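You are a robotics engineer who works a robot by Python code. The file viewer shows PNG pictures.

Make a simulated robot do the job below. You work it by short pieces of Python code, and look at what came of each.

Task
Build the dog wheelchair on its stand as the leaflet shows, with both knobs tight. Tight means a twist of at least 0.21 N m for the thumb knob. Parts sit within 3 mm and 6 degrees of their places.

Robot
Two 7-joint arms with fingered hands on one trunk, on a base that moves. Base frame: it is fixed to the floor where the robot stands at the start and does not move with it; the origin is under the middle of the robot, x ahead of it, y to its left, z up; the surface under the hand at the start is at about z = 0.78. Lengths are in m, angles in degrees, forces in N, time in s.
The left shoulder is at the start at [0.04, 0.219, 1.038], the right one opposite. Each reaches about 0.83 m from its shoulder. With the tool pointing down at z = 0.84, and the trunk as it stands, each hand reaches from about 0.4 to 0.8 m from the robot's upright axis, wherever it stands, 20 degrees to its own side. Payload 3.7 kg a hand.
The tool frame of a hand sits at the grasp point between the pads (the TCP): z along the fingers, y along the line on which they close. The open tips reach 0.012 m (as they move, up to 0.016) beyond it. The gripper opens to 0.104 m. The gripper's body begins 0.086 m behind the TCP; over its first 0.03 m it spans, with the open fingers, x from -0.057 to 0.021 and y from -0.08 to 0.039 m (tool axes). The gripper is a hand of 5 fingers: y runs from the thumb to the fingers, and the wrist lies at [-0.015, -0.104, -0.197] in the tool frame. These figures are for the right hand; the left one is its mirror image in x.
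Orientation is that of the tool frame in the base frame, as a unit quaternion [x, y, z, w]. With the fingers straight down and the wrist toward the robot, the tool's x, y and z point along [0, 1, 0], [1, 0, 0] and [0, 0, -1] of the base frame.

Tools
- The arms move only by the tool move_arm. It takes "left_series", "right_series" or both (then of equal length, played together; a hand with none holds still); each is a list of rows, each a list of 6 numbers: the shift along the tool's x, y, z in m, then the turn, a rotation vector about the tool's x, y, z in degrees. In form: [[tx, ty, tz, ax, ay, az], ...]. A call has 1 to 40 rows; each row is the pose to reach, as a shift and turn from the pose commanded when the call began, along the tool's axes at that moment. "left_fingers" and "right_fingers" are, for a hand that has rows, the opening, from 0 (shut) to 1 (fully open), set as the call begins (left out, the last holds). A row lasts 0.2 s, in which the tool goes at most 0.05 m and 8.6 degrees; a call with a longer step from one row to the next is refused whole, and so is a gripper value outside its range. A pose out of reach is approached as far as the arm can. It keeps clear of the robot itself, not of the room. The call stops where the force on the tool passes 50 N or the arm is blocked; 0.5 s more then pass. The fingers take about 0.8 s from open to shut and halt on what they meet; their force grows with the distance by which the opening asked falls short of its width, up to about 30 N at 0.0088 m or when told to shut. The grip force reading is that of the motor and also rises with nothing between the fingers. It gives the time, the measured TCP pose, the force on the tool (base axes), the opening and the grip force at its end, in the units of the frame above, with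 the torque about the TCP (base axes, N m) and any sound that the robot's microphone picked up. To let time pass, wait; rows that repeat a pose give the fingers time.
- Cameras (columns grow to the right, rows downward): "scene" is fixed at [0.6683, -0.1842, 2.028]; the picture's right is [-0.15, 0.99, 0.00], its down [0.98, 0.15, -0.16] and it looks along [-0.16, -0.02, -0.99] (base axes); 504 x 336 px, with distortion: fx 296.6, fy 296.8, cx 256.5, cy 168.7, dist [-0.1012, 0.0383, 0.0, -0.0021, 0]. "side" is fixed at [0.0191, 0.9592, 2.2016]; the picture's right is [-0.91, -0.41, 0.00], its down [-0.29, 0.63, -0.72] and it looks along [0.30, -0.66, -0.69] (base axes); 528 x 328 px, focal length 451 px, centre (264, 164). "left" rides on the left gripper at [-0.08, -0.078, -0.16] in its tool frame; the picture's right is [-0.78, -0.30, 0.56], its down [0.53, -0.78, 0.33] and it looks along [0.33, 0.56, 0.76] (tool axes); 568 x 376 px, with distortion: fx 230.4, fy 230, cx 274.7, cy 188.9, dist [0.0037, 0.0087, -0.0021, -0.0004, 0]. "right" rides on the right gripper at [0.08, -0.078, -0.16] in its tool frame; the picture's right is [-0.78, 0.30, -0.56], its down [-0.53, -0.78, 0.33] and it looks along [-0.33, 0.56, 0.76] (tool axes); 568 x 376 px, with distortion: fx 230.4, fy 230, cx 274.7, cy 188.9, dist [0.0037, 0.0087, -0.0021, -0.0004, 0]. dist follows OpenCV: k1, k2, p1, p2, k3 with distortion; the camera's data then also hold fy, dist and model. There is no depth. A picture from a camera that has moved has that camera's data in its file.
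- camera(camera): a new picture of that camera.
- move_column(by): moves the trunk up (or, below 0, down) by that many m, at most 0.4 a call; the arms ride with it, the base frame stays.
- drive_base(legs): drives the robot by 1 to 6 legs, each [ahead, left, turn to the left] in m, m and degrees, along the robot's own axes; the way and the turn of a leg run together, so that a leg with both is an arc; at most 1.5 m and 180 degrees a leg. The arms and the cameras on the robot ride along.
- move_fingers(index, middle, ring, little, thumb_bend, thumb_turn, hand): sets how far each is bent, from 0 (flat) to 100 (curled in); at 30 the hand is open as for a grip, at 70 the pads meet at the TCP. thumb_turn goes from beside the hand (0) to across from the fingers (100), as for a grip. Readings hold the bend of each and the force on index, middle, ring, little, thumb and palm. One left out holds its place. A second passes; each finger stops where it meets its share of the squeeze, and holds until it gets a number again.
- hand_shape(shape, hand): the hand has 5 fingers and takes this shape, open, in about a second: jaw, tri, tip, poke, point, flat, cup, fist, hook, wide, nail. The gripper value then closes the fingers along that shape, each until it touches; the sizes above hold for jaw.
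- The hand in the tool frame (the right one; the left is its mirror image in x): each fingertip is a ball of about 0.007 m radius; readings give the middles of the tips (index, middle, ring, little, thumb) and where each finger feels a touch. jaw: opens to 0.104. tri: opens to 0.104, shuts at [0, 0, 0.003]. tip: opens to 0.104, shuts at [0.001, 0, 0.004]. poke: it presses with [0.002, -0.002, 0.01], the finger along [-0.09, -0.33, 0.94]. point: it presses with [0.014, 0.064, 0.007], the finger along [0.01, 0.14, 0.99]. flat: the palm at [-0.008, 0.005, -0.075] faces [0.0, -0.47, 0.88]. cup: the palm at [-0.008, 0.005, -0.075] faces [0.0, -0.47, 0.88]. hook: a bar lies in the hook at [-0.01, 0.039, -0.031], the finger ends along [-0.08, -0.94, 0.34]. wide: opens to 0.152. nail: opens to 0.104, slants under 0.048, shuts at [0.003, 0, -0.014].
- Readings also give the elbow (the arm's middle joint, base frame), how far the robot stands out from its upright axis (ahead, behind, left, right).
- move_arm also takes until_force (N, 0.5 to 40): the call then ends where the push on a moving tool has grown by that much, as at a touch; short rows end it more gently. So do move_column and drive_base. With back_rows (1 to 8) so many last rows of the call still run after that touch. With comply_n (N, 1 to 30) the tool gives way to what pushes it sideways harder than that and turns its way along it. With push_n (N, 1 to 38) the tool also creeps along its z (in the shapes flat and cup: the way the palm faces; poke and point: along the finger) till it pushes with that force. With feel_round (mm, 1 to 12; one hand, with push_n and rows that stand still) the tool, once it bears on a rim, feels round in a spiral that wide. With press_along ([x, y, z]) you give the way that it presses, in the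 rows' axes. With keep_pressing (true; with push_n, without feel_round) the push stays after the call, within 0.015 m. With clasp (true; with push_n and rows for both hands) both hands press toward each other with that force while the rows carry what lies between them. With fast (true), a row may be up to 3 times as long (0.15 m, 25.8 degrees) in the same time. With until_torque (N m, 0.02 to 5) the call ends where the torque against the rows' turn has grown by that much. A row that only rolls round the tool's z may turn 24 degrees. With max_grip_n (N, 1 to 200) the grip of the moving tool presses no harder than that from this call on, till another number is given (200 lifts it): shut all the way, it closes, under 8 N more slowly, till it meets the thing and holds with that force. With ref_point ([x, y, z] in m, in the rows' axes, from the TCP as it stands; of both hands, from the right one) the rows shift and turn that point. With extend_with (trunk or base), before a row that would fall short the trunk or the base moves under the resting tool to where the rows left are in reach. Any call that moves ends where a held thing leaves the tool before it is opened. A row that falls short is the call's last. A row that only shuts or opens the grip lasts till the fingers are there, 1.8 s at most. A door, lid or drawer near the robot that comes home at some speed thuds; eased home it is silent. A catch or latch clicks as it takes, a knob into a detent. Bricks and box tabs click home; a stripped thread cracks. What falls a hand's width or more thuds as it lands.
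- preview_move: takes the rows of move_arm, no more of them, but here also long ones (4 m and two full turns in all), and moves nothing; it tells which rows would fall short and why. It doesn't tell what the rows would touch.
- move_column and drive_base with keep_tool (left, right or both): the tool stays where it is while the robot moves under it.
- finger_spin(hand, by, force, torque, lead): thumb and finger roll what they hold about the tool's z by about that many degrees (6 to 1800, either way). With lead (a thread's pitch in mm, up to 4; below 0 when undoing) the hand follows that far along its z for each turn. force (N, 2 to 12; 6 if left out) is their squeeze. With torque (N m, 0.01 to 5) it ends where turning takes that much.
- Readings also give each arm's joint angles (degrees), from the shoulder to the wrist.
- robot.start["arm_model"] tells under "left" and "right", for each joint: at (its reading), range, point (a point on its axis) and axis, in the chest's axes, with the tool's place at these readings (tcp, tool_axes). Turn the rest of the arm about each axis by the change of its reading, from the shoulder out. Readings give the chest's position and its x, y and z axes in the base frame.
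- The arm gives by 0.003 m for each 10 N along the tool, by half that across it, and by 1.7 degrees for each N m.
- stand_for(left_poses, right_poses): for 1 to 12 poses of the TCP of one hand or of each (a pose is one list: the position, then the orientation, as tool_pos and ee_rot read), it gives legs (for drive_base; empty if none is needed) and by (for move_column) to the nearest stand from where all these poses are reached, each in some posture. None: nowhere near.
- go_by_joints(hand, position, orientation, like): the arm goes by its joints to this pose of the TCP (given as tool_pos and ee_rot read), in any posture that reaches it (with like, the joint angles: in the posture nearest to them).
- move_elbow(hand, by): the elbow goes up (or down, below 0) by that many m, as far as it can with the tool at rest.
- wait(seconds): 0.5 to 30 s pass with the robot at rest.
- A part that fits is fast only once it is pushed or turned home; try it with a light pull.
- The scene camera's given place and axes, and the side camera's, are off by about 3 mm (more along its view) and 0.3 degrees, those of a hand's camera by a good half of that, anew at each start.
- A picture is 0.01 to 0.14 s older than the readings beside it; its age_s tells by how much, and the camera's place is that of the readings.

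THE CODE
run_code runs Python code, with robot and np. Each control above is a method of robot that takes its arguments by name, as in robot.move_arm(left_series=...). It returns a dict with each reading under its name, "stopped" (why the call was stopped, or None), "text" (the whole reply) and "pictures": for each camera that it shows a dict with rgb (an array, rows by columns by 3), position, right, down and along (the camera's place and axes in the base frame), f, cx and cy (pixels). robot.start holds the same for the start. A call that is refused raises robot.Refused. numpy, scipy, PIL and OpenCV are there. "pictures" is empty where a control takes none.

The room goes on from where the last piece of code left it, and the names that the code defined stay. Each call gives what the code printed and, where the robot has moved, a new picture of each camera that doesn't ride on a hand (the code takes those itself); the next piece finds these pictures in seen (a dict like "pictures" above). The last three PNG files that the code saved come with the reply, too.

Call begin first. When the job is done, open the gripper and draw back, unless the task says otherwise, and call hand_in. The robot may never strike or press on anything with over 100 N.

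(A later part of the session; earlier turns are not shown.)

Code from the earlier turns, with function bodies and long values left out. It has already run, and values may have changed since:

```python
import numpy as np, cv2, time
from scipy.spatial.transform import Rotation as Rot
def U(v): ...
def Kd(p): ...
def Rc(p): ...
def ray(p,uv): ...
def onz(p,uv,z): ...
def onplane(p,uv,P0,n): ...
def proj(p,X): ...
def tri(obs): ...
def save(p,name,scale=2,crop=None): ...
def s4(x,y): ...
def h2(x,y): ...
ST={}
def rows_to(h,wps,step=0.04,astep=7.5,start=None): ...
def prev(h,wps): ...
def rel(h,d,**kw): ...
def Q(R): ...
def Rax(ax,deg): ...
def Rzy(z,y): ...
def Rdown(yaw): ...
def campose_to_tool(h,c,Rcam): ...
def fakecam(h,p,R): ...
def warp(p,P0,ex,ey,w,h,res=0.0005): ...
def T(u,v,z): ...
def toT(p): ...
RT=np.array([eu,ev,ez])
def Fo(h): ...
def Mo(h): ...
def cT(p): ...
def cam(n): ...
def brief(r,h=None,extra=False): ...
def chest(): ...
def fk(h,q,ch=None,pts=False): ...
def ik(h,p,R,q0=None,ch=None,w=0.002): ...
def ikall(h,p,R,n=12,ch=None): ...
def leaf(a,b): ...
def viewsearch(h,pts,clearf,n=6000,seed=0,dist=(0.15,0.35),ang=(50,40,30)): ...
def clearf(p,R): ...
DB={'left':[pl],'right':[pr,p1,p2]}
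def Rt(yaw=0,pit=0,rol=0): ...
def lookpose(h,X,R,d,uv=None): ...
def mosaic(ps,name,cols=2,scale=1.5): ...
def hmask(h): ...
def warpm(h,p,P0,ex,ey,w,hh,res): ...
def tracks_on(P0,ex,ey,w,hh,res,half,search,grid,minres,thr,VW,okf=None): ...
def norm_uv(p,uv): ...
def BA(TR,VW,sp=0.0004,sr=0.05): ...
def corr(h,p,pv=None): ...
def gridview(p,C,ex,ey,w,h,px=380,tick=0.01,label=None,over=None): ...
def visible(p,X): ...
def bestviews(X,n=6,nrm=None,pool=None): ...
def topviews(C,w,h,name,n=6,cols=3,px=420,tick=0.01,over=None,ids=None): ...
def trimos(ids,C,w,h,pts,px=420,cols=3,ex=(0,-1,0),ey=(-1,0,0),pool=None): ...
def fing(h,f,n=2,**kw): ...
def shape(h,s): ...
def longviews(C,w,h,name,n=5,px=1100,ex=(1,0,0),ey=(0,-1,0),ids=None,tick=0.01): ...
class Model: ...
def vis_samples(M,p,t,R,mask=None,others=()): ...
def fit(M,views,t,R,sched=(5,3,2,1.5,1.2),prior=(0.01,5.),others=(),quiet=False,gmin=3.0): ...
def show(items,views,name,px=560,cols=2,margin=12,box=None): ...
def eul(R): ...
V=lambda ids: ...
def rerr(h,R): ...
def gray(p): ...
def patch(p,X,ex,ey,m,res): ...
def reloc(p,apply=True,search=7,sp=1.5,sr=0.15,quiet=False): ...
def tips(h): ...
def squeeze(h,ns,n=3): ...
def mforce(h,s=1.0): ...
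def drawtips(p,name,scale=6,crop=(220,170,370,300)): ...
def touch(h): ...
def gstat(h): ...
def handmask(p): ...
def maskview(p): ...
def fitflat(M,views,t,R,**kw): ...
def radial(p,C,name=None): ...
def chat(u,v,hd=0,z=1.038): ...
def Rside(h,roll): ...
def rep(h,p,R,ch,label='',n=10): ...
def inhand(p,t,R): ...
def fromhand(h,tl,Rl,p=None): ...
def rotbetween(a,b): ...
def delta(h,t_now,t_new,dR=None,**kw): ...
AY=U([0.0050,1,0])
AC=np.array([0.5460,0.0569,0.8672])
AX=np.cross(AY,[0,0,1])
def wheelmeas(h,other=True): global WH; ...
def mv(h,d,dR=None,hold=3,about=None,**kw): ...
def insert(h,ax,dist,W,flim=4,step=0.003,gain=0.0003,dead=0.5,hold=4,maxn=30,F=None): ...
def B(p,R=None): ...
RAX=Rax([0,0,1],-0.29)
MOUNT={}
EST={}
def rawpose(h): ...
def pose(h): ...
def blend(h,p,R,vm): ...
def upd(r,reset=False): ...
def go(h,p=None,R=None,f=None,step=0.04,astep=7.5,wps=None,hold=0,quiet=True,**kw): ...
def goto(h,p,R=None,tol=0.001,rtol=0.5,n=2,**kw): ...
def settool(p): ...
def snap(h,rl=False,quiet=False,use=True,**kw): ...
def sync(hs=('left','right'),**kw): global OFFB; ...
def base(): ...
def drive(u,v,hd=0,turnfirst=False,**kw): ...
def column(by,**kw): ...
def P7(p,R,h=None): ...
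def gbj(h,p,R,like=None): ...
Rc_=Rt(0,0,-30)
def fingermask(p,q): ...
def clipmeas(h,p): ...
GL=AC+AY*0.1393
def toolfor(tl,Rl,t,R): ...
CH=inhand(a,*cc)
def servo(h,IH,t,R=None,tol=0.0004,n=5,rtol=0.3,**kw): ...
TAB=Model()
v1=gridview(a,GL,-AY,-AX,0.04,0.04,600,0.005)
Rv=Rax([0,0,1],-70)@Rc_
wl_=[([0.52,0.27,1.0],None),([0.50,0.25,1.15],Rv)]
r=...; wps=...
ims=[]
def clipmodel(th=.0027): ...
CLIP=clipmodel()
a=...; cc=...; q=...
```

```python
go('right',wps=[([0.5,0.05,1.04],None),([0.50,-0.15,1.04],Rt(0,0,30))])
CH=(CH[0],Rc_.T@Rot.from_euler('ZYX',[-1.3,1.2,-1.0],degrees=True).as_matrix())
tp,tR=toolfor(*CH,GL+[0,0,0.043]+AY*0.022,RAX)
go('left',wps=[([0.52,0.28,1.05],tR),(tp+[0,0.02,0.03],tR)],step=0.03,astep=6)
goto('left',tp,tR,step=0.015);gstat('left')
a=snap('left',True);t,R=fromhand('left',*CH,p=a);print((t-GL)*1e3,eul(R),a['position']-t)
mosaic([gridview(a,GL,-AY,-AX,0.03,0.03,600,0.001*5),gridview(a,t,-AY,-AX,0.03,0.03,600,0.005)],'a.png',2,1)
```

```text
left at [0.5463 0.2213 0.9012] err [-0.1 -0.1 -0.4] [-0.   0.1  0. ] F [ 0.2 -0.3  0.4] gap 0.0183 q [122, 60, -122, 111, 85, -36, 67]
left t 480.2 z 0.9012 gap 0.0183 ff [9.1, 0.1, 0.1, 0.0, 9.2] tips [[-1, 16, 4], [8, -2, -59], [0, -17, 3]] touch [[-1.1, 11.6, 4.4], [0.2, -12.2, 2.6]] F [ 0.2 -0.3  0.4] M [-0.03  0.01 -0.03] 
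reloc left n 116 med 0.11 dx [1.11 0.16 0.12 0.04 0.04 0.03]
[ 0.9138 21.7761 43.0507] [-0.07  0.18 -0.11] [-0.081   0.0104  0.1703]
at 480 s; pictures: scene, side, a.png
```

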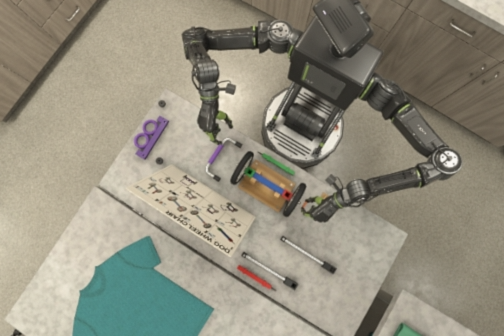

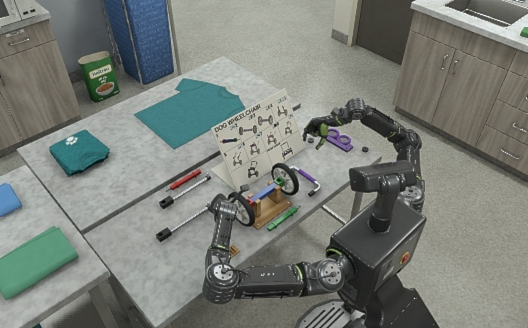

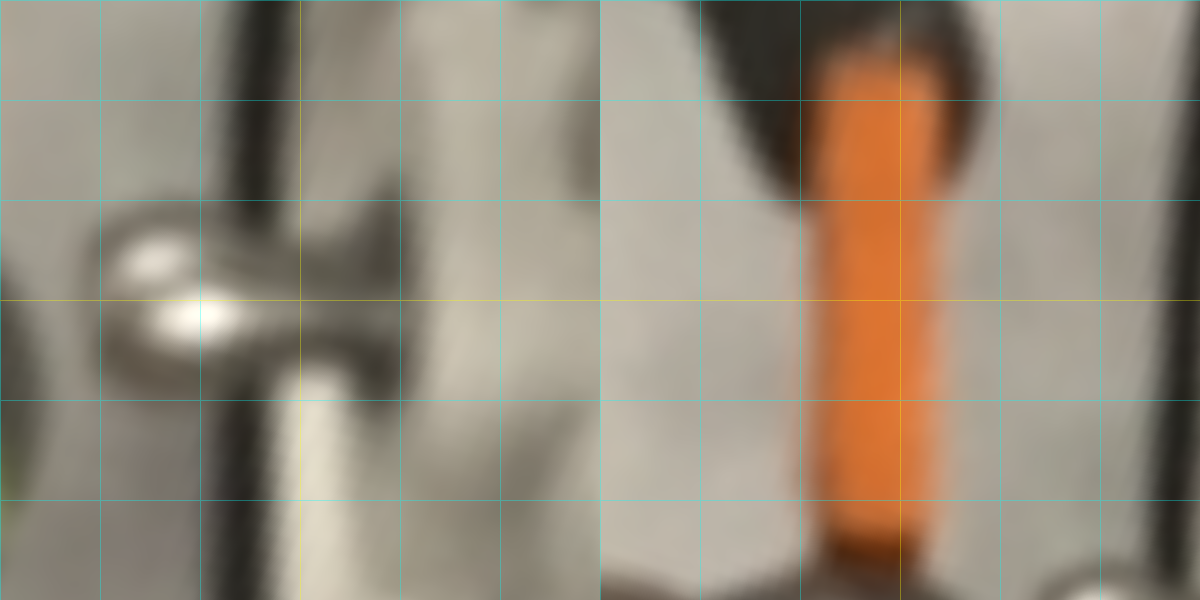

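```python
CH=inhand(a,t+AY*0.0008+AX*0.0002,R@Rax([0,0,1],-0.4))
def clipstate(h,G):
    p=snap(h,True,quiet=True);t,R=fromhand(h,*CH,p=p);d=t-G;return p,np.array([d@AX,d@AY,d[2]])*1e3
def cliptry(h,G,dv,du=0.0):
    servo(h,CH,G+[0,0,0.0395]+AY*dv+AX*du,tol=0.00025,n=3,rtol=5)
    for i in range(7):
        F=mv(h,[0,0,-0.0015],hold=4);p,d=clipstate(h,G);print('   ',d.round(1),F.round(1))
        if F[2]>1.6 or d[2]<31: break
    return p,d,F
servo('left',CH,GL+[0,0,0.043],RAX,n=1,step=0.006)
log=[]
for dv in(0.0,0.0005,-0.0005):
    p,d,F=cliptry('left',GL,dv);log.append(p)
    if d[2]<33.3: break
    mv('left',[0,0,0.006],hold=1)
mosaic([gridview(x,fromhand('left',*CH,p=x)[0],-AY,-AX,0.024,0.05,300,0.005) for x in log],'a.png',len(log),1)
```

```text
servo err mm [ -1.1 -22.6  -0. ] deg [ 0.1 -0.2  0.2] 
  servo err mm [-0.1  1.4 -1.7] deg [ 0.1 -0.2  0.2] 
  servo err mm [-0.1  1.4 -5.2] deg [0. 0. 0.] 
  servo err mm [ 0.1 -0.5  1.4] deg [0. 0. 0.] 
  servo err mm [ 0.   0.5 -0.3] deg [0. 0. 0.] 
  servo err mm [-0.5 -0.9 -0.3] deg [0. 0. 0.] 
    [ 0.7  1.1 38. ] [ 0.1  0.  -0.1]
    [-0.   1.3 36.5] [-0.3 -0.1 -0.2]
    [ 1.   0.7 35.7] [0.2 0.1 0.1]
    [ 0.6  0.9 35.1] [ 0.3 -0.4  1.6]
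  servo err mm [ 0.  -0.1  0.2] deg [0. 0. 0.] 
    [ 0.4  1.5 39.3] [ 0.3 -0.   0.2]
    [-0.1  1.8 37.1] [-0.4 -0.1 -0.3]
    [ 0.7  1.4 35.4] [-0.1 -0.1  0.6]
    [ 0.6  0.7 34.6] [-0.1 -0.2  3.2]
  servo err mm [-0.6 -1.4 -0.2] deg [0. 0. 0.] 
  servo err mm [ 0.3 -0.1 -0.2] deg [0. 0. 0.] 
  servo err mm [0.1 0.4 0.8] deg [0. 0. 0.] 
  servo err mm [ 0.6  0.3 -0.2] deg [0. 0. 0.] 
    [-0.2 -0.6 38.4] [ 0.2 -0.1 -0. ]
    [ 0.6 -0.3 37.1] [ 0.2  0.  -0. ]
    [ 0.5 -1.  35.9] [ 0.4 -0.1 -0.1]
    [ 1.5 -1.  35.2] [-0.5  0.1  3. ]
at 501 s; pictures: scene, side, a.png
```

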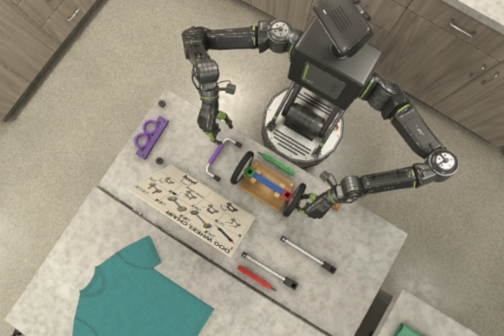

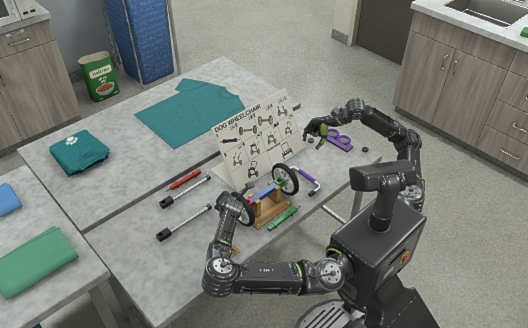

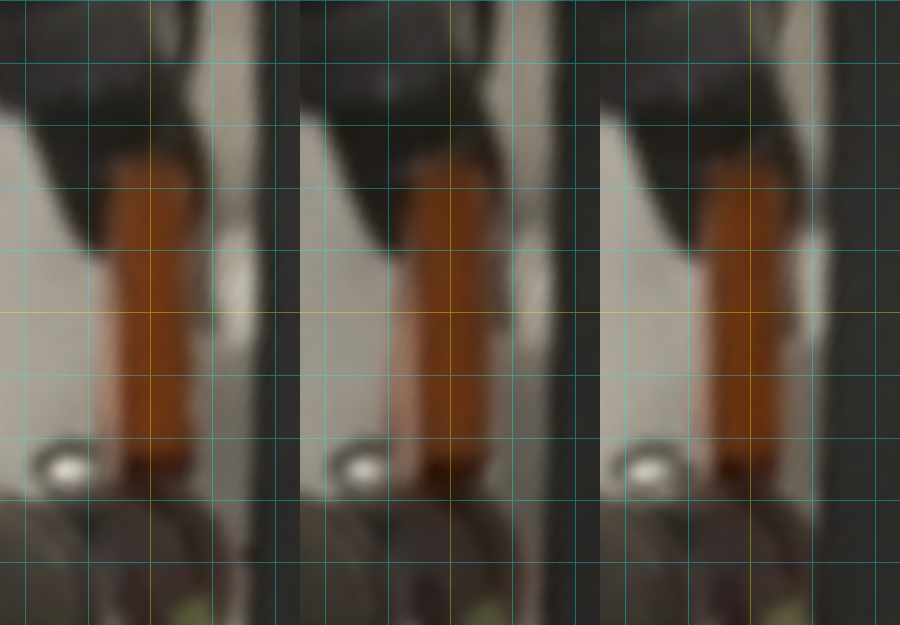

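```python
def pushpath(h,offs,N,ax=(0,0,-1),rots=None,about=None,**kw):
    p,R=pose(h);rows=[]
    for i,d in enumerate(offs):
        dR=np.eye(3) if rots is None else Rot.from_rotvec(np.radians(rots[i])).as_matrix();a=p if about is None else np.array(about)
        rows.append([float(x) for x in R.T@(a+np.array(d)+dR@(p-a)-p)]+[float(x) for x in np.degrees(Rot.from_matrix(R.T@dR@R).as_rotvec())])
    r=robot.move_arm(**{h+'_series':rows},push_n=N,press_along=[float(x) for x in R.T@U(ax)],**kw)
    EST[h][2]+=100;upd(r)
    if r['stopped']: print('  STOP',r['stopped'])
    return RT@np.array(r.get(h+'_mean force',r[h+'_force']))
path=np.r_[np.linspace(0,2.6,14),np.linspace(2.6,0.0,10),np.linspace(0,1.0,5),[1,1,1,1]]*1e-3
F=pushpath('left',[AY*x for x in path],2);p,d=clipstate('left',GL);print(d.round(1),F.round(1));gstat('left')
mosaic([gridview(x,fromhand('left',*CH,p=x)[0],-AY,-AX,0.024,0.05,300,0.005) for x in [log[-1],p]],'a.png',2,1)
```

```text
[ 0.5  0.4 35.2] [ 0.2 -0.2  2.1]
left t 508.2 z 0.8936 gap 0.0185 ff [10.6, 0.0, 0.0, 0.1, 10.0] tips [[-1, 16, 4], [8, -2, -59], [-1, -17, 3]] touch [[0.1, 12.5, 3.5], [-0.6, -11.7, 3.0]] F [ 0.3 -0.8  1.3] M [-0.01  0.02  0.01]
at 508 s; pictures: scene, side, a.png
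```

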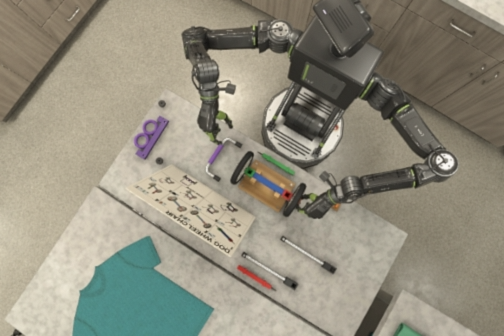

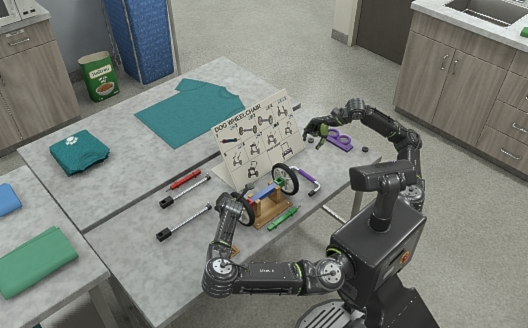

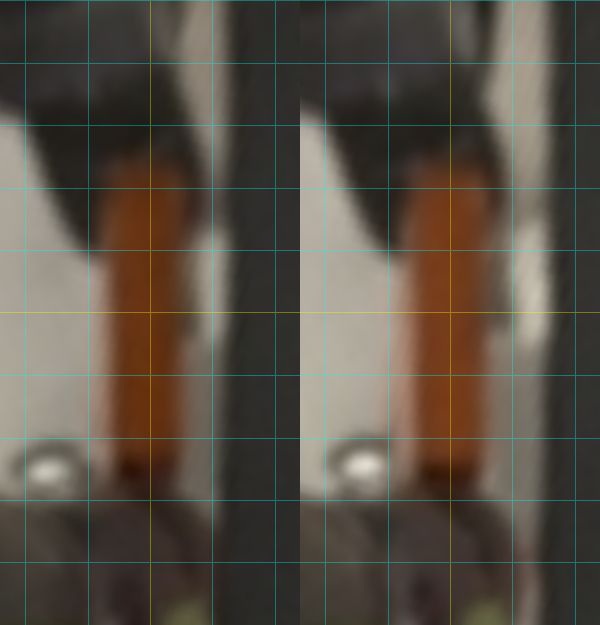

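```python
def taps(h,G,aim=-0.3,n=8,zc=35.5):
    ims=[];p,d=clipstate(h,G)
    for k in range(n):
        mv(h,[0,0,(zc+1.8-d[2])*1e-3+0.001],hold=1);p,d=clipstate(h,G)
        e=np.array([0-d[0],aim-d[1],zc+1.2-d[2]])*1e-3*[0.7,0.8,1]
        mv(h,AX*e[0]+AY*e[1]+[0,0,e[2]],hold=2);p,d0=clipstate(h,G)
        F=mv(h,[0,0,-0.0035-(d0[2]-zc-1.2)*1e-3],hold=4,step=0.002);p,d=clipstate(h,G);ims.append(p)
        print(k,'from',d0.round(1),'to',d.round(1),F.round(1))
        if F[2]<1.0 and d[2]<zc-1.2: print('IN');break
    mosaic([gridview(x,fromhand(h,*CH,p=x)[0],-AY,-AX,0.02,0.05,180,0.005) for x in ims],'a.png',len(ims),1)
    return d,F
d,F=taps('left',GL)
```

```text
0 from [-0.3 -0.3 37. ] to [-0.3 -1.3 34.3] [ 0.1 -0.5  3.5]
1 from [-0.4 -0.3 37.4] to [ 0.3 -0.4 34.9] [-0.4 -0.5  3.2]
2 from [-0.3 -0.6 36.8] to [ 0.7 -1.  35. ] [-0.6  0.4  2.8]
3 from [ 0.5 -0.7 37.3] to [-0.4 -0.  33.2] [0.4 0.1 0.4]
IN
at 519 s; pictures: scene, side, a.png
```

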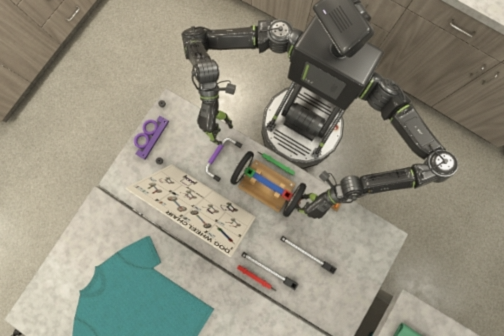

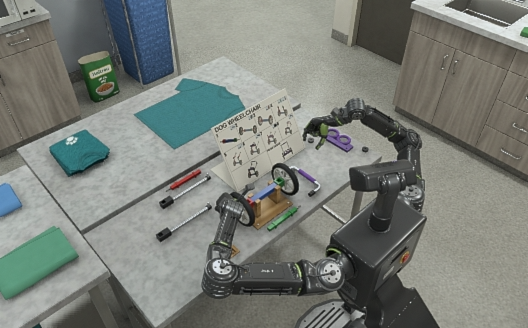

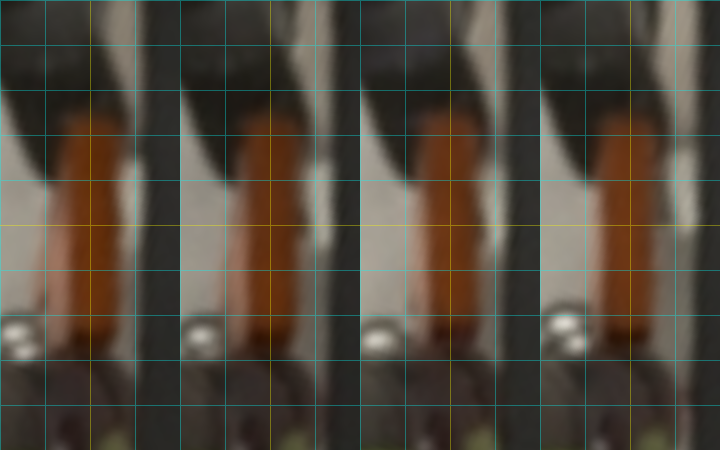

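```python
def clipdown(h,G,flim=8,n=12):
    F=np.zeros(3);ims=[]
    for i in range(n):
        c=np.clip(F*[1,1,0]*0.0003,-0.0005,0.0005)
        F=mv(h,c+[0,0,-0.0015],hold=4);p,d=clipstate(h,G);ims.append(p);print('   ',d.round(1),F.round(1),ST[h+'_finger forces'][0])
        if F[2]>flim: break
    mosaic([gridview(x,fromhand(h,*CH,p=x)[0],-AY,-AX,0.02,0.05,180,0.005) for x in ims[-8:]],'a.png',len(ims[-8:]),1)
clipdown('left',GL)
```

```text
[-0.7  0.3 32.1] [0.8 0.  0.2] 10.1
    [ 0.1  0.4 30.1] [-0.1 -0.2 -0.1] 9.6
    [ 0.1 -0.3 29.2] [-0.1  0.2  0. ] 9.6
    [-0.5 -0.  27.5] [ 0.4  0.1 -0.2] 9.8
    [ 0.3  0.7 25.9] [-0.1 -0.1  0.1] 9.4
    [ 0.5  0.1 25.4] [-0.3  0.7  2.5] 9.5
   **  heard : snap
    [ 0.1  0.1 25.2] [-0.1  0.6  4. ] 9.8
    [ 0.   0.2 24.6] [0.3 0.5 5.4] 10.1
    [ 0.4  0.5 24.1] [-0.7 -0.   6.4] 9.8
    [ 0.3  0.9 23.4] [-0.6 -0.9  8.3] 10.2
at 530 s; pictures: scene, side, a.png
```

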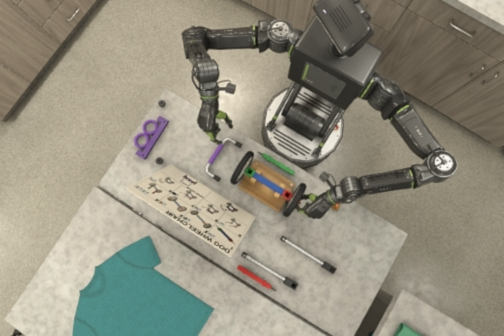

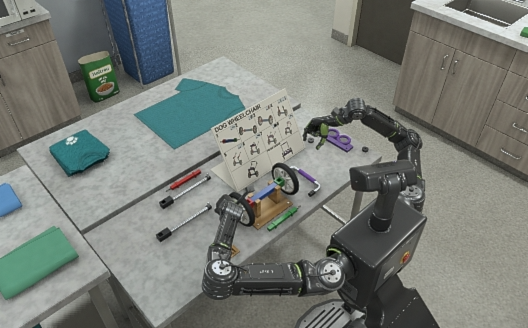

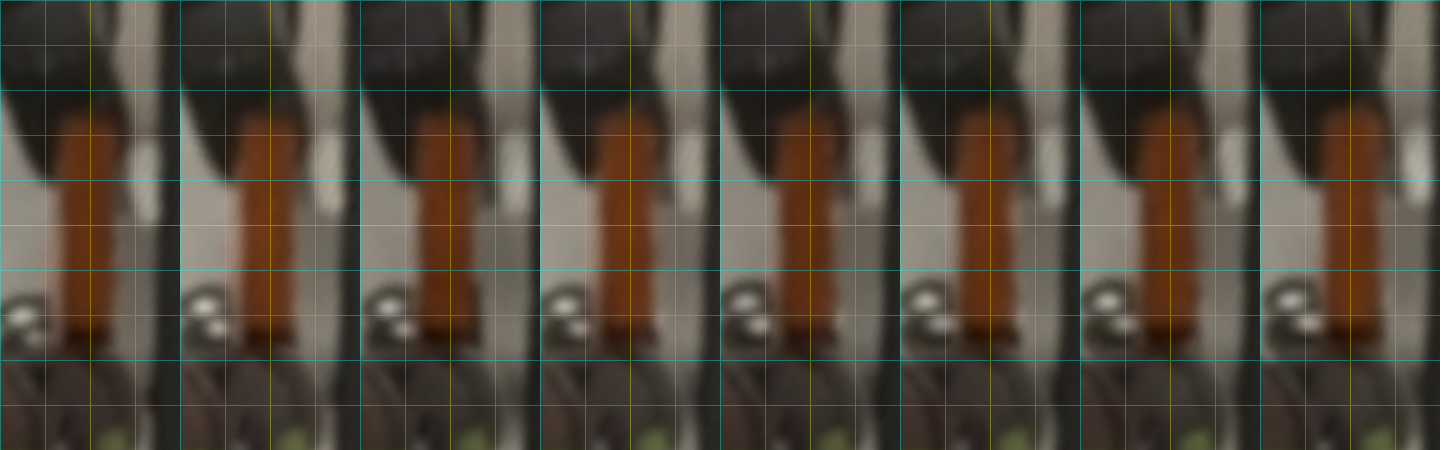

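```python
for i in range(8):
    F=mv('left',[0,0,0.0015],hold=4);p,d=clipstate('left',GL);print(d.round(1),F.round(1))
    if F[2]<-1.0: break
F=mv('left',[0,0,-0.001],hold=3);print(F.round(1))
fing('left',0.4,4);gstat('left')
mv('left',AY*0.035+[0,0,0.01],step=0.008,hold=1)
a=snap('left',True);save(a,'a.png',5,(240,130,420,290))
```

```text
[ 0.2  0.8 23.6] [ 0.6 -0.4  6.3]
[ 0.2  0.7 23.9] [ 0.4 -0.3  4.8]
[-0.   0.5 24.7] [ 0.3 -0.5  4.2]
[-0.3  0.  25.3] [ 1.2 -1.   2.3]
[-0.4 -0.  25.5] [ 1.9 -1.4  1.7]
[-0.6 -0.1 26. ] [ 2.4 -2.  -1. ]
[-1.1  0.1 26.5] [ 3.9 -3.1 -3.2]
[ 3.4 -2.5 -2.2]
left t 540.8 z 0.8859 gap 0.0409 ff [0.1, 0.0, 0.1, 0.0, 0.0] tips [[0, 28, 5], [7, -4, -47], [0, -30, 3]] touch None F [-0.2 -0.3  0.5] M [ 0.01 -0.02  0.  ] 
reloc left n 108 med 0.13 dx [ 0.75 -0.58 -0.53 -0.01  0.07  0.04]
at 542 s; pictures: scene, side, a.png
```

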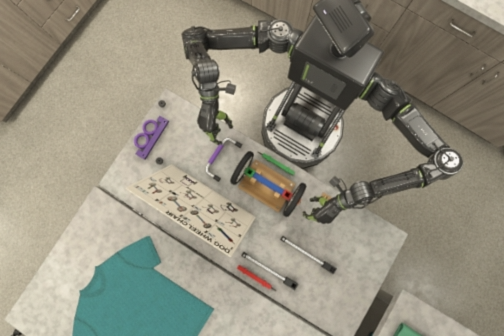

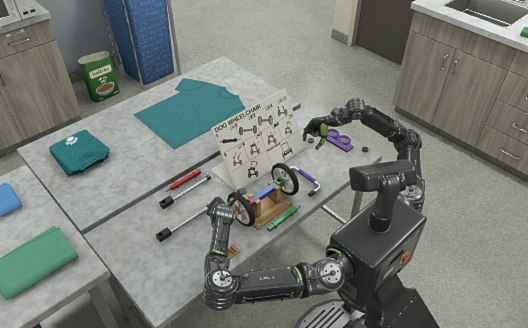

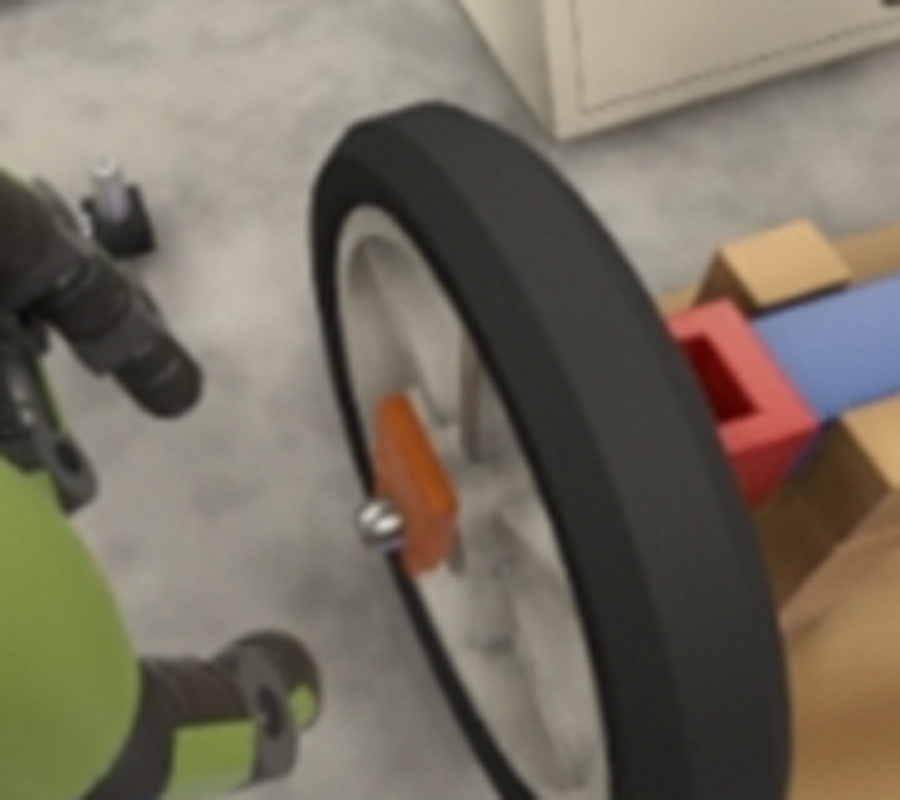

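```python
go('left',wps=[(pose('left')[0]+[0,0.04,0.06],None),B([0.42,0.38,1.06],Rt(0,0,-10))])
go('right',*B([0.42,-0.10,1.06],Rt(0,0,25)))
drive(0.0,0.27)
Rc_=Rt(0,0,30);cL=np.array([0.4663,0.3433,0.8212])
fing('right',0.42,3)
wps=[([0.45,0.32,1.0],Rc_),(cL+[0,-0.015,0.05],Rc_)]
r=prev('right',wps+[(cL+[0,0,-0.006],Rc_)])
go('right',wps=wps,hold=1);print(ST['right_joint angles'],RT@ST['right_elbow'])
a,=sync(('right',))
cc=fit(TAB,[a],cL,np.eye(3),sched=(3,2,1.2),prior=([.003,.003,.0002],2));print(eul(cc[1]))
save(maskview(a),'b.png',1.5);show([(TAB,*cc)],[a],'a.png',px=500,margin=15)
```

```text
base [ 0.0005  0.2685 -0.3   ] 
every row is in reach
right fingertips at the last pose, as now bent (base frame): [[0.59, 0.128, 0.812], [0.548, 0.109, 0.852], [0.537, 0.094, 0.851], [0.53, 0.083, 0.851], [0.535, 0.15, 0.813]]
[76.1, 24.4, -73.2, 115.3, 45.8, -76.8, 97.3] [ 0.3295 -0.0657  0.9644]
reloc right n 28 med 0.18 dx [ 2.37  0.49  1.04 -0.03  0.03  0.01]
OFFB [1.  0.3 0.3]
fit n 27 med 0.29 inl 0.81 t [0.4665 0.3427 0.8212] d [ 0.23 -0.58  0.    3.06  0.16  0.33] sd [0.38 0.16 0.2  0.98 1.98 1.1 ]
[0.33 0.15 3.06]
at 552 s; pictures: scene, side, b.png, a.png
```

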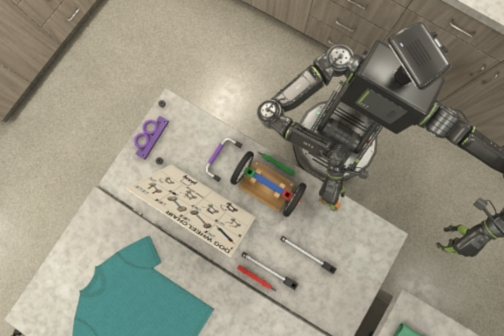

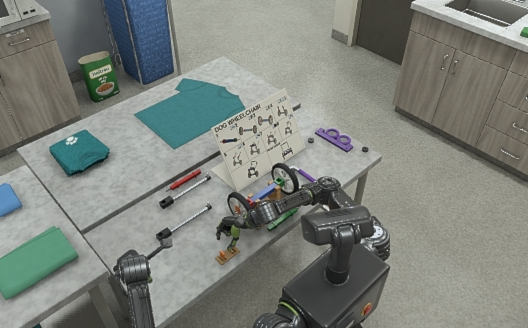

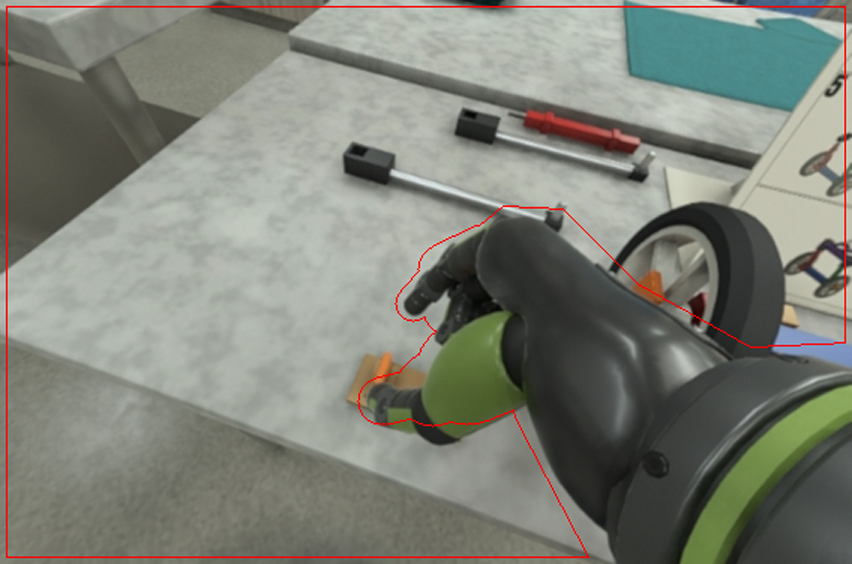

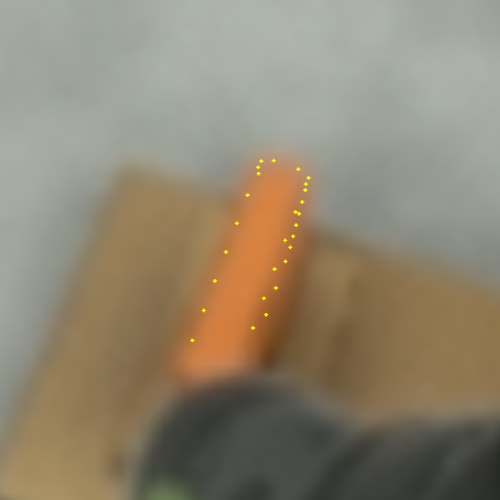

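```python
TAB=Model();TAB.box([-.012,-.0027,-.0225],[.012,.0027,0])
def tabfit(h,p,t,R,prior=([.003,.003,.0002],[1,1,2]),sched=(3,2,1.2)):
    m=np.ones((376,568),np.uint8);uv=proj(p,p['tool'][0]+p['tool'][1]@p['tips'][4])[0];cv2.circle(m,(int(uv[0])+(-2 if h=='left' else 2),int(uv[1])+2),11,0,-1)
    q=dict(p);q['mask']=m
    return fit(TAB,[q],t,R,sched=sched,prior=prior)
off=np.array([0,0,-0.0092])-Rc_@[0,-0.0005,0.0035]
goto('right',cc[0]+off+[0,0,0.018],Rc_)
goto('right',cc[0]+off,Rc_,step=0.005,until_force=3)
for i in range(3):
    a=snap('right',True,quiet=True);cc=tabfit('right',a,cc[0],np.eye(3));d=cc[0]+off-a['tool'][0];print(d*1e3)
    if np.abs(d[:2]).max()<0.0005 and abs(d[2])<0.001: break
    mv('right',d*0.85,hold=2)
fing('right',0.29,4);gstat('right');a=snap('right',True)
squeeze('right',[3],7);b_=snap('right',True)
mosaic([drawtips(x,'',crop=(190,170,340,300)) for x in(a,b_)],'a.png',2,0.8)
```

```text
right at [0.4677 0.3407 0.8329] err [ 0.6 -0.3 -0.1] [-0.1 -0.  -0.1] F [0.3 0.5 0.3] gap 0.0443 q [72, 23, -77, 114, 40, -74, 99]
right at [0.4673 0.3404 0.8145] err [ 0.3 -0.6 -0.5] [-0.1 -0.  -0.1] F [-0.4 -0.1 -0.1] gap 0.0443 q [70, 24, -78, 113, 37, -72, 99]
fit n 46 med 0.3 inl 0.76 t [0.467  0.3429 0.8212] d [ 0.51  0.15 -0.01  0.24  0.34 -0.23] sd [0.32 0.11 0.2  0.53 0.85 0.5 ]
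[-0.3371  2.4893  1.2202]
fit n 53 med 0.41 inl 0.57 t [0.4666 0.3428 0.8212] d [-0.39 -0.11  0.01  1.03  0.41  0.57] sd [0.31 0.11 0.2  0.52 0.98 0.5 ]
[-0.7881 -0.1018  0.1836]
fit n 46 med 0.27 inl 0.74 t [0.4675 0.3429 0.8212] d [ 0.83  0.1  -0.    0.56  0.25  0.44] sd [0.25 0.12 0.2  0.51 0.77 0.48]
[1.7642 0.8537 0.1422]
right t 558.7 z 0.8152 gap 0.0294 ff [0.1, 0.0, 0.1, 0.0, 0.0] tips [[1, 21, 4], [-9, -4, -47], [0, -23, 2]] touch None F [ 0.5  0.2 -0.5] M [ 0.03 -0.03  0.  ] 
reloc right n 22 med 0.2 dx [-0.65  0.61  0.62 -0.01 -0.    0.03]
right t 560.7 z 0.8152 gap 0.0211 ff [3.7, 0.0, 0.0, 0.1, 3.9] tips [[1, 17, 4], [-9, -4, -53], [0, -18, 3]] touch [[-0.2, 11.7, 3.7], [0.3, -12.0, 2.9]] F [-0.5  0.1  0.7] M [0. 0. 0.] 
reloc right n 22 med 0.2 dx [-0.64  0.74  0.72 -0.01  0.    0.  ]
at 561 s; pictures: scene, side, a.png
```

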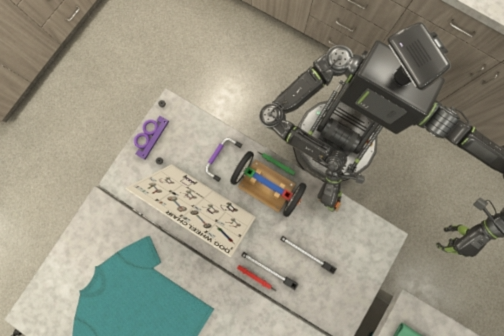

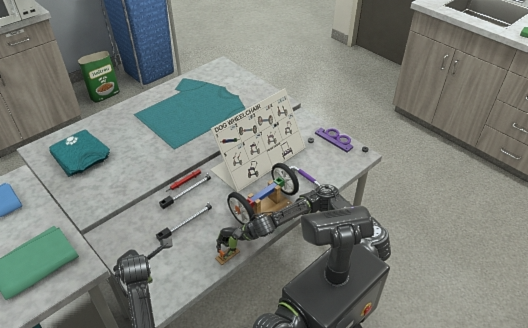

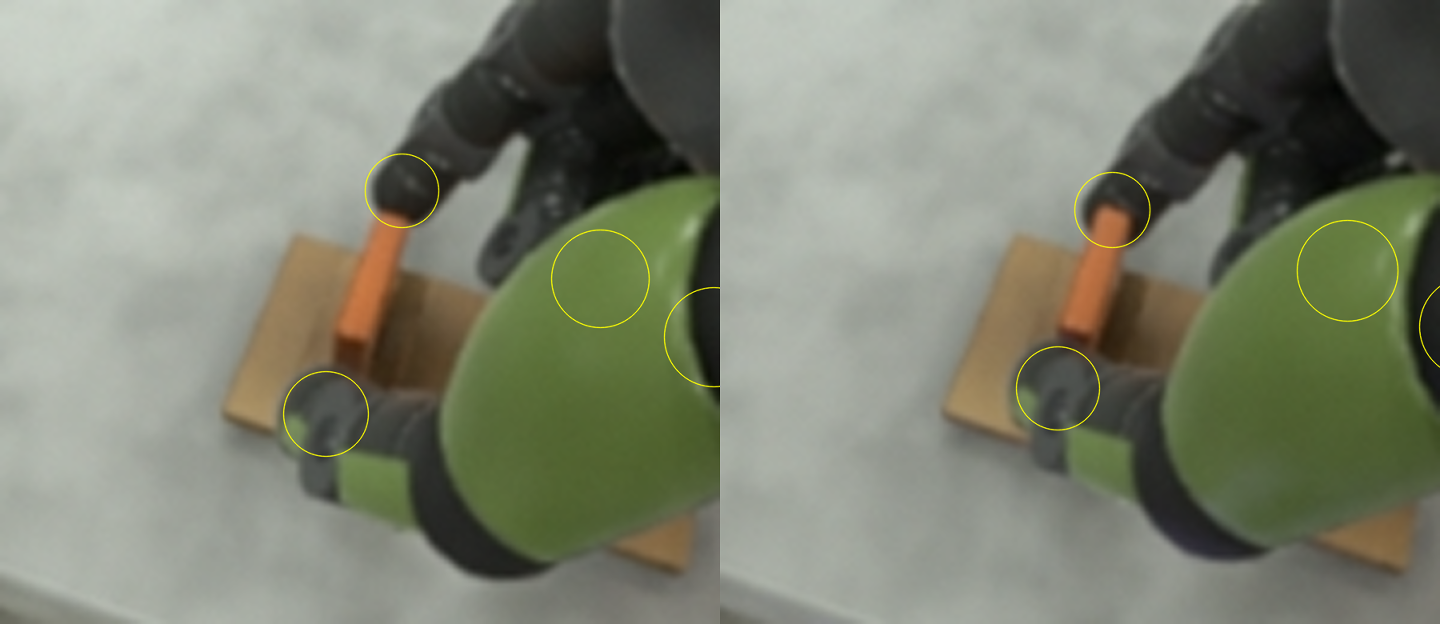

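```python
squeeze('right',[6,10],4);a=snap('right',True,quiet=True);cc=tabfit('right',a,cc[0],np.eye(3),sched=(2,1.5,1.2));CH=inhand(a,*cc);print(CH[0]*1e3,eul(cc[1]))
mv('right',[0,0,0.006],hold=1);mv('right',[0,0,0.025],hold=1,step=0.008);gstat('right')
go('right',wps=[([0.44,0.33,0.95],None),([0.47,0.15,1.13],None)],step=0.03)
drive(0.03,0.04);gstat('right');print(pose('right')[0],pose('left')[0])
Rv=Rax([0,0,1],35)@Rc_
go('right',[0.49,-0.10,1.15],Rv,astep=6)
X=fromhand('right',*CH)[0]+[0,0,-0.025]
Rr=Rt(-10,0,-80)
p=lookpose('left',X,Rr,0.16,(440,190));print(X,p,p+Rr@MOUNT['left'][0])
wps=[([0.48,0.25,1.08],Rr),(p,Rr)]
r=prev('left',wps)
```

```text
right t 561.6 z 0.8152 gap 0.0177 ff [6.2, 0.0, 0.1, 0.0, 6.2] tips [[1, 17, 4], [-8, -3, -59], [0, -17, 3]] touch [[0.0, 12.1, 4.5], [0.3, -11.7, 3.6]] F [0.5 0.2 1.2] M [ 0.03  0.   -0.01] 
right t 562.5 z 0.8152 gap 0.0179 ff [10.0, 0.0, 0.1, 0.0, 10.0] tips [[1, 16, 4], [-8, -2, -59], [0, -17, 3]] touch [[0.4, 11.7, 4.2], [0.8, -11.5, 3.4]] F [-0.   0.3  1.5] M [-0.01 -0.01  0.02] 
fit n 30 med 0.23 inl 0.77 t [0.4679 0.3436 0.8212] d [ 0.42  0.7  -0.   -0.19  0.05  1.35] sd [0.34 0.12 0.2  0.63 0.98 0.74]
[ 4.6104  0.1301 -4.1292] [ 1.35  0.05 -0.19]
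right t 564.4 z 0.846 gap 0.0179 ff [10.1, 0.0, 0.0, 0.1, 10.1] tips [[1, 16, 4], [-8, -2, -59], [0, -17, 3]] touch [[1.6, 11.5, 4.1], [1.5, -12.3, 3.4]] F [0.3 0.8 0.3] M [-0.06 -0.01 -0.03] 
base [ 0.0294  0.0332 -0.4   ] 
right t 570.3 z 1.1262 gap 0.0169 ff [10.6, 0.0, 0.0, 0.1, 10.6] tips [[1, 16, 4], [-8, -2, -59], [2, -17, 3]] touch [[0.3, 11.7, 3.6], [1.7, -12.1, 3.7]] F [ 1.5 -0.5 -0.4] M [0.04 0.04 0.01] 
[ 0.5034 -0.0866  1.1262] [0.4523 0.4156 1.0626]
[ 0.4886 -0.0973  1.1315] [ 0.5232 -0.0934  1.024 ] [0.4721 0.0614 1.1294]
every row is in reach
left fingertips at the last pose, as now bent (base frame): [[0.467, -0.306, 1.023], [0.469, -0.245, 1.024], [0.473, -0.234, 1.009], [0.475, -0.226, 0.998], [0.42, -0.274, 1.023]]
at 572 s; pictures: scene, side
```

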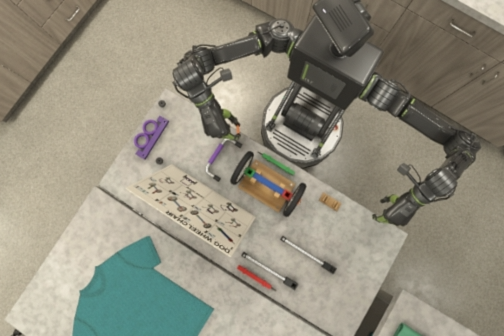

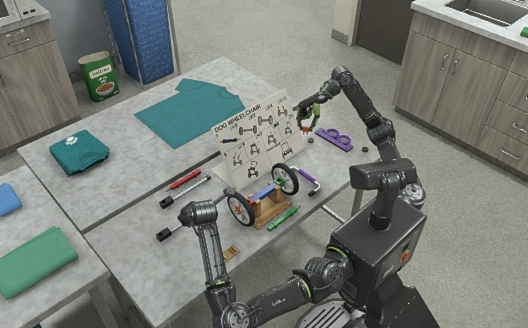

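```python
go('left',wps=wps,hold=1)
a=snap('right');b_=snap('left');q=dict(b_);fingermask(q,a)
cc=fit(CLIP,[q],*fromhand('right',*CH,p=a),sched=(6,4,3,2,1.2),prior=(.0015,3));ih=inhand(a,*cc);print(ih[0]*1e3,eul(Rc_@ih[1]),eul(Rc_@CH[1]))
show([(CLIP,*cc)],[q],'a.png',px=600,margin=10)
go('left',wps=[([0.5,0.15,1.07],None),([0.48,0.30,1.05],Rt(0,0,-30))])
```

```text
fit n 93 med 0.21 inl 0.83 t [ 0.4879 -0.1     1.1562] d [-0.32 -1.59 -1.1  -0.26  0.41 -1.76] sd [0.2  0.47 0.05 0.78 0.44 0.73]
[ 3.0896 -1.0464 -3.7347] [-0.06  0.61 -0.06] [ 1.69  0.12 -0.09]
at 580 s; pictures: scene, side, a.png
```

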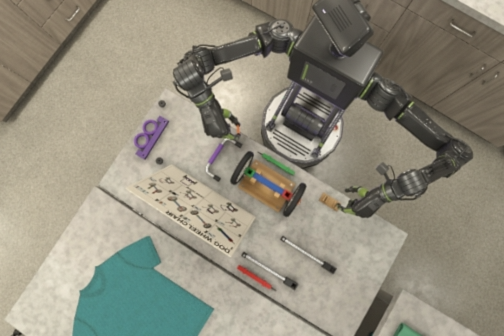

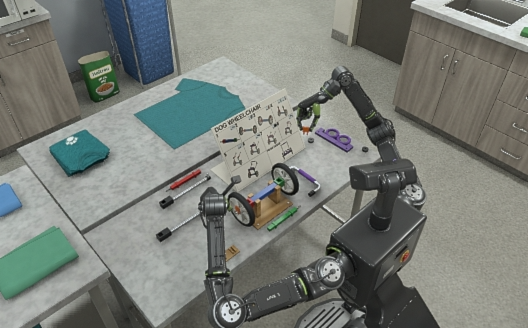

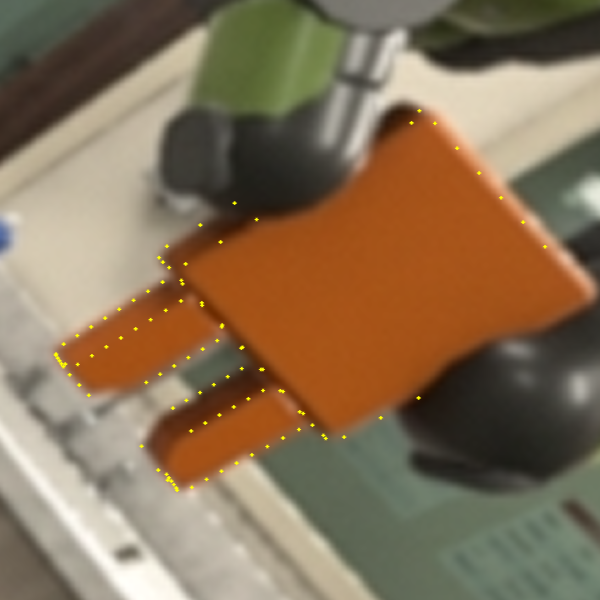

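```python
CH=(CH[0],Rc_.T@Rot.from_euler('ZYX',[0.5,0.5,-0.1],degrees=True).as_matrix())
GR=AC-AY*0.1333
tp,tR=toolfor(*CH,GR+[0,0,0.043]-AY*0.024,RAX)
go('right',wps=[([0.52,-0.17,1.03],tR),(tp+[0,-0.02,0.03],tR)],step=0.03,astep=6)
sync()
goto('right',tp,tR,step=0.015);gstat('right')
a=snap('right',True);t,R=fromhand('right',*CH,p=a);print((t-GR)*1e3,eul(R),a['position']-t)
mosaic([gridview(a,GR,-AY,-AX,0.03,0.03,600,0.005),gridview(a,t,-AY,-AX,0.03,0.03,600,0.005)],'a.png',2,1)
```

```text
reloc left n 165 med 0.11 dx [-1.69 -0.21  0.12  0.01  0.01  0.11]
reloc right n 185 med 0.08 dx [ 0.02 -0.51 -1.14  0.02  0.02  0.11]
OFFB [0.3 0.2 0.1]
right at [ 0.5451 -0.1029  0.9013] err [ 0.  -0.6 -0.6] [ 0.1 -0.1  0.2] F [ 0.9 -0.1  1.2] gap 0.0164 q [64, 52, -50, 113, 66, -69, 64]
right t 584.3 z 0.9013 gap 0.0164 ff [10.1, 0.0, 0.0, 0.0, 10.2] tips [[1, 16, 4], [-8, -2, -59], [1, -17, 3]] touch [[1.0, 12.5, 3.4], [0.9, -11.7, 2.9]] F [ 0.9 -0.1  1.2] M [-0.01 -0.   -0.01] 
reloc right n 169 med 0.09 dx [ 0.3  -0.81 -0.17  0.01  0.02  0.06]
[ -0.3955 -25.5628  42.6111] [ 0.14 -0.16  0.18] [-0.0806 -0.0141  0.1712]
at 584 s; pictures: scene, side, a.png
```

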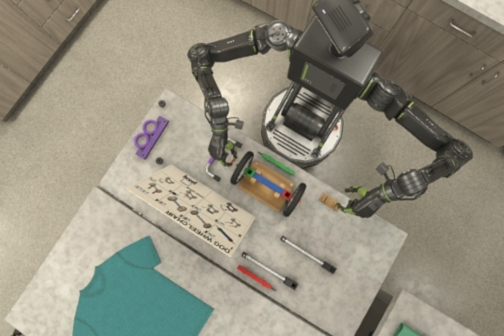

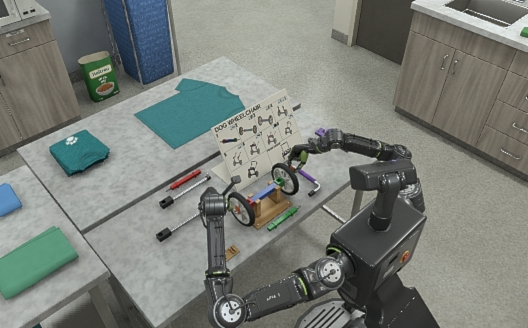

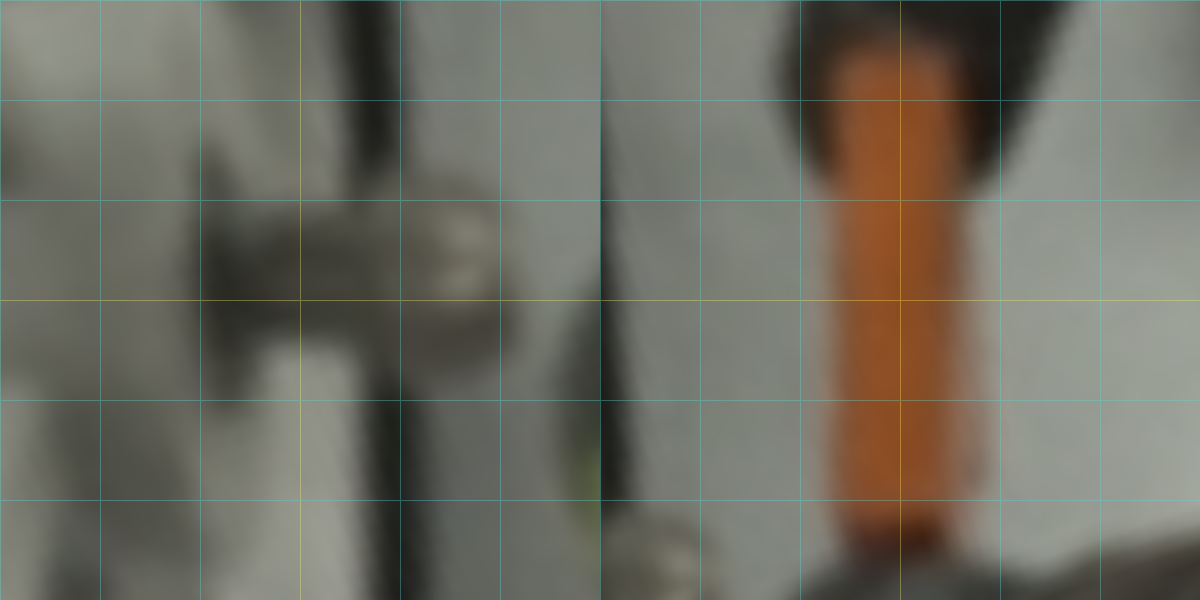

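```python
CH=inhand(a,t+AY*0.0004+AX*0.00065,R);GR=GR+AX*0.0011
servo('right',CH,GR+[0,0,0.042],RAX,n=2,step=0.006)
servo('right',CH,GR+[0,0,0.0375],None,n=2,tol=0.0003)
d,F=taps('right',GR,aim=0.0)
```

```text
servo err mm [ 0.8 25.2 -0.5] deg [-0.2  0.2 -0.4] 
  servo err mm [-0.1 -1.3 -1.5] deg [-0.2  0.2  0. ] 
  servo err mm [0.2 0.1 0.9] deg [-0.2  0.2  0. ] 
  servo err mm [ 0.2  0.1 -3.6] deg [0. 0. 0.] 
  servo err mm [ 0.1  0.1 -0.4] deg [0. 0. 0.] 
  servo err mm [-0.1  0.   0.8] deg [0. 0. 0.] 
0 from [ 0.3  0.1 38.1] to [ 0.4  0.1 33.7] [ 0.1  0.1 -0.1]
IN
at 591 s; pictures: scene, side, a.png
```

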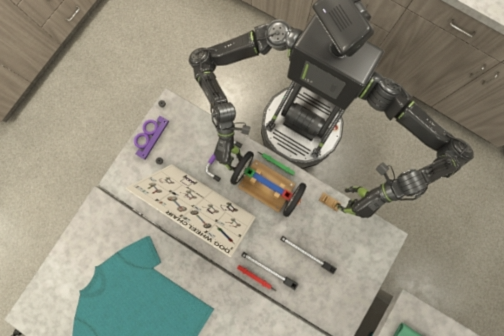

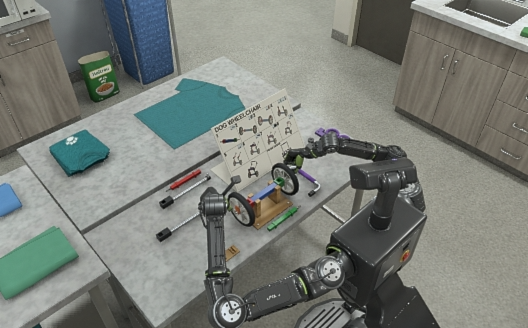

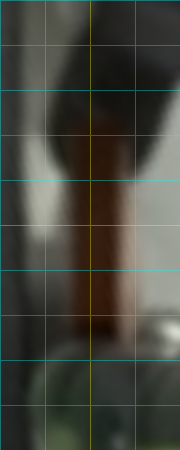

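```python
clipdown('right',GR,flim=5.5)
```

```text
[ 0.5  0.1 32. ] [-0.3 -0.1 -0.3] 10.1
    [ 0.2  1.1 30.8] [ 0.1 -0.3  0. ] 10.2
    [-0.4  0.6 29.7] [ 0.3 -0.1  0. ] 10.5
    [-0.8 -0.1 27.1] [0.5 0.1 0. ] 10.4
    [-0.2 -0.7 25.8] [-0.1  0.   0.6] 10.2
   **  heard : snap
    [-0.4 -0.4 25.5] [-0.7  0.3  3.2] 10.2
    [-0.4 -0.4 25.1] [-0.5  0.3  4.7] 10.6
    [-0.4 -0.5 24.3] [-0.5 -0.2  5.4] 10.8
    [ 0.1 -0.6 23.3] [-1.4 -1.4  6.3] 10.3
at 601 s; pictures: scene, side, a.png
```

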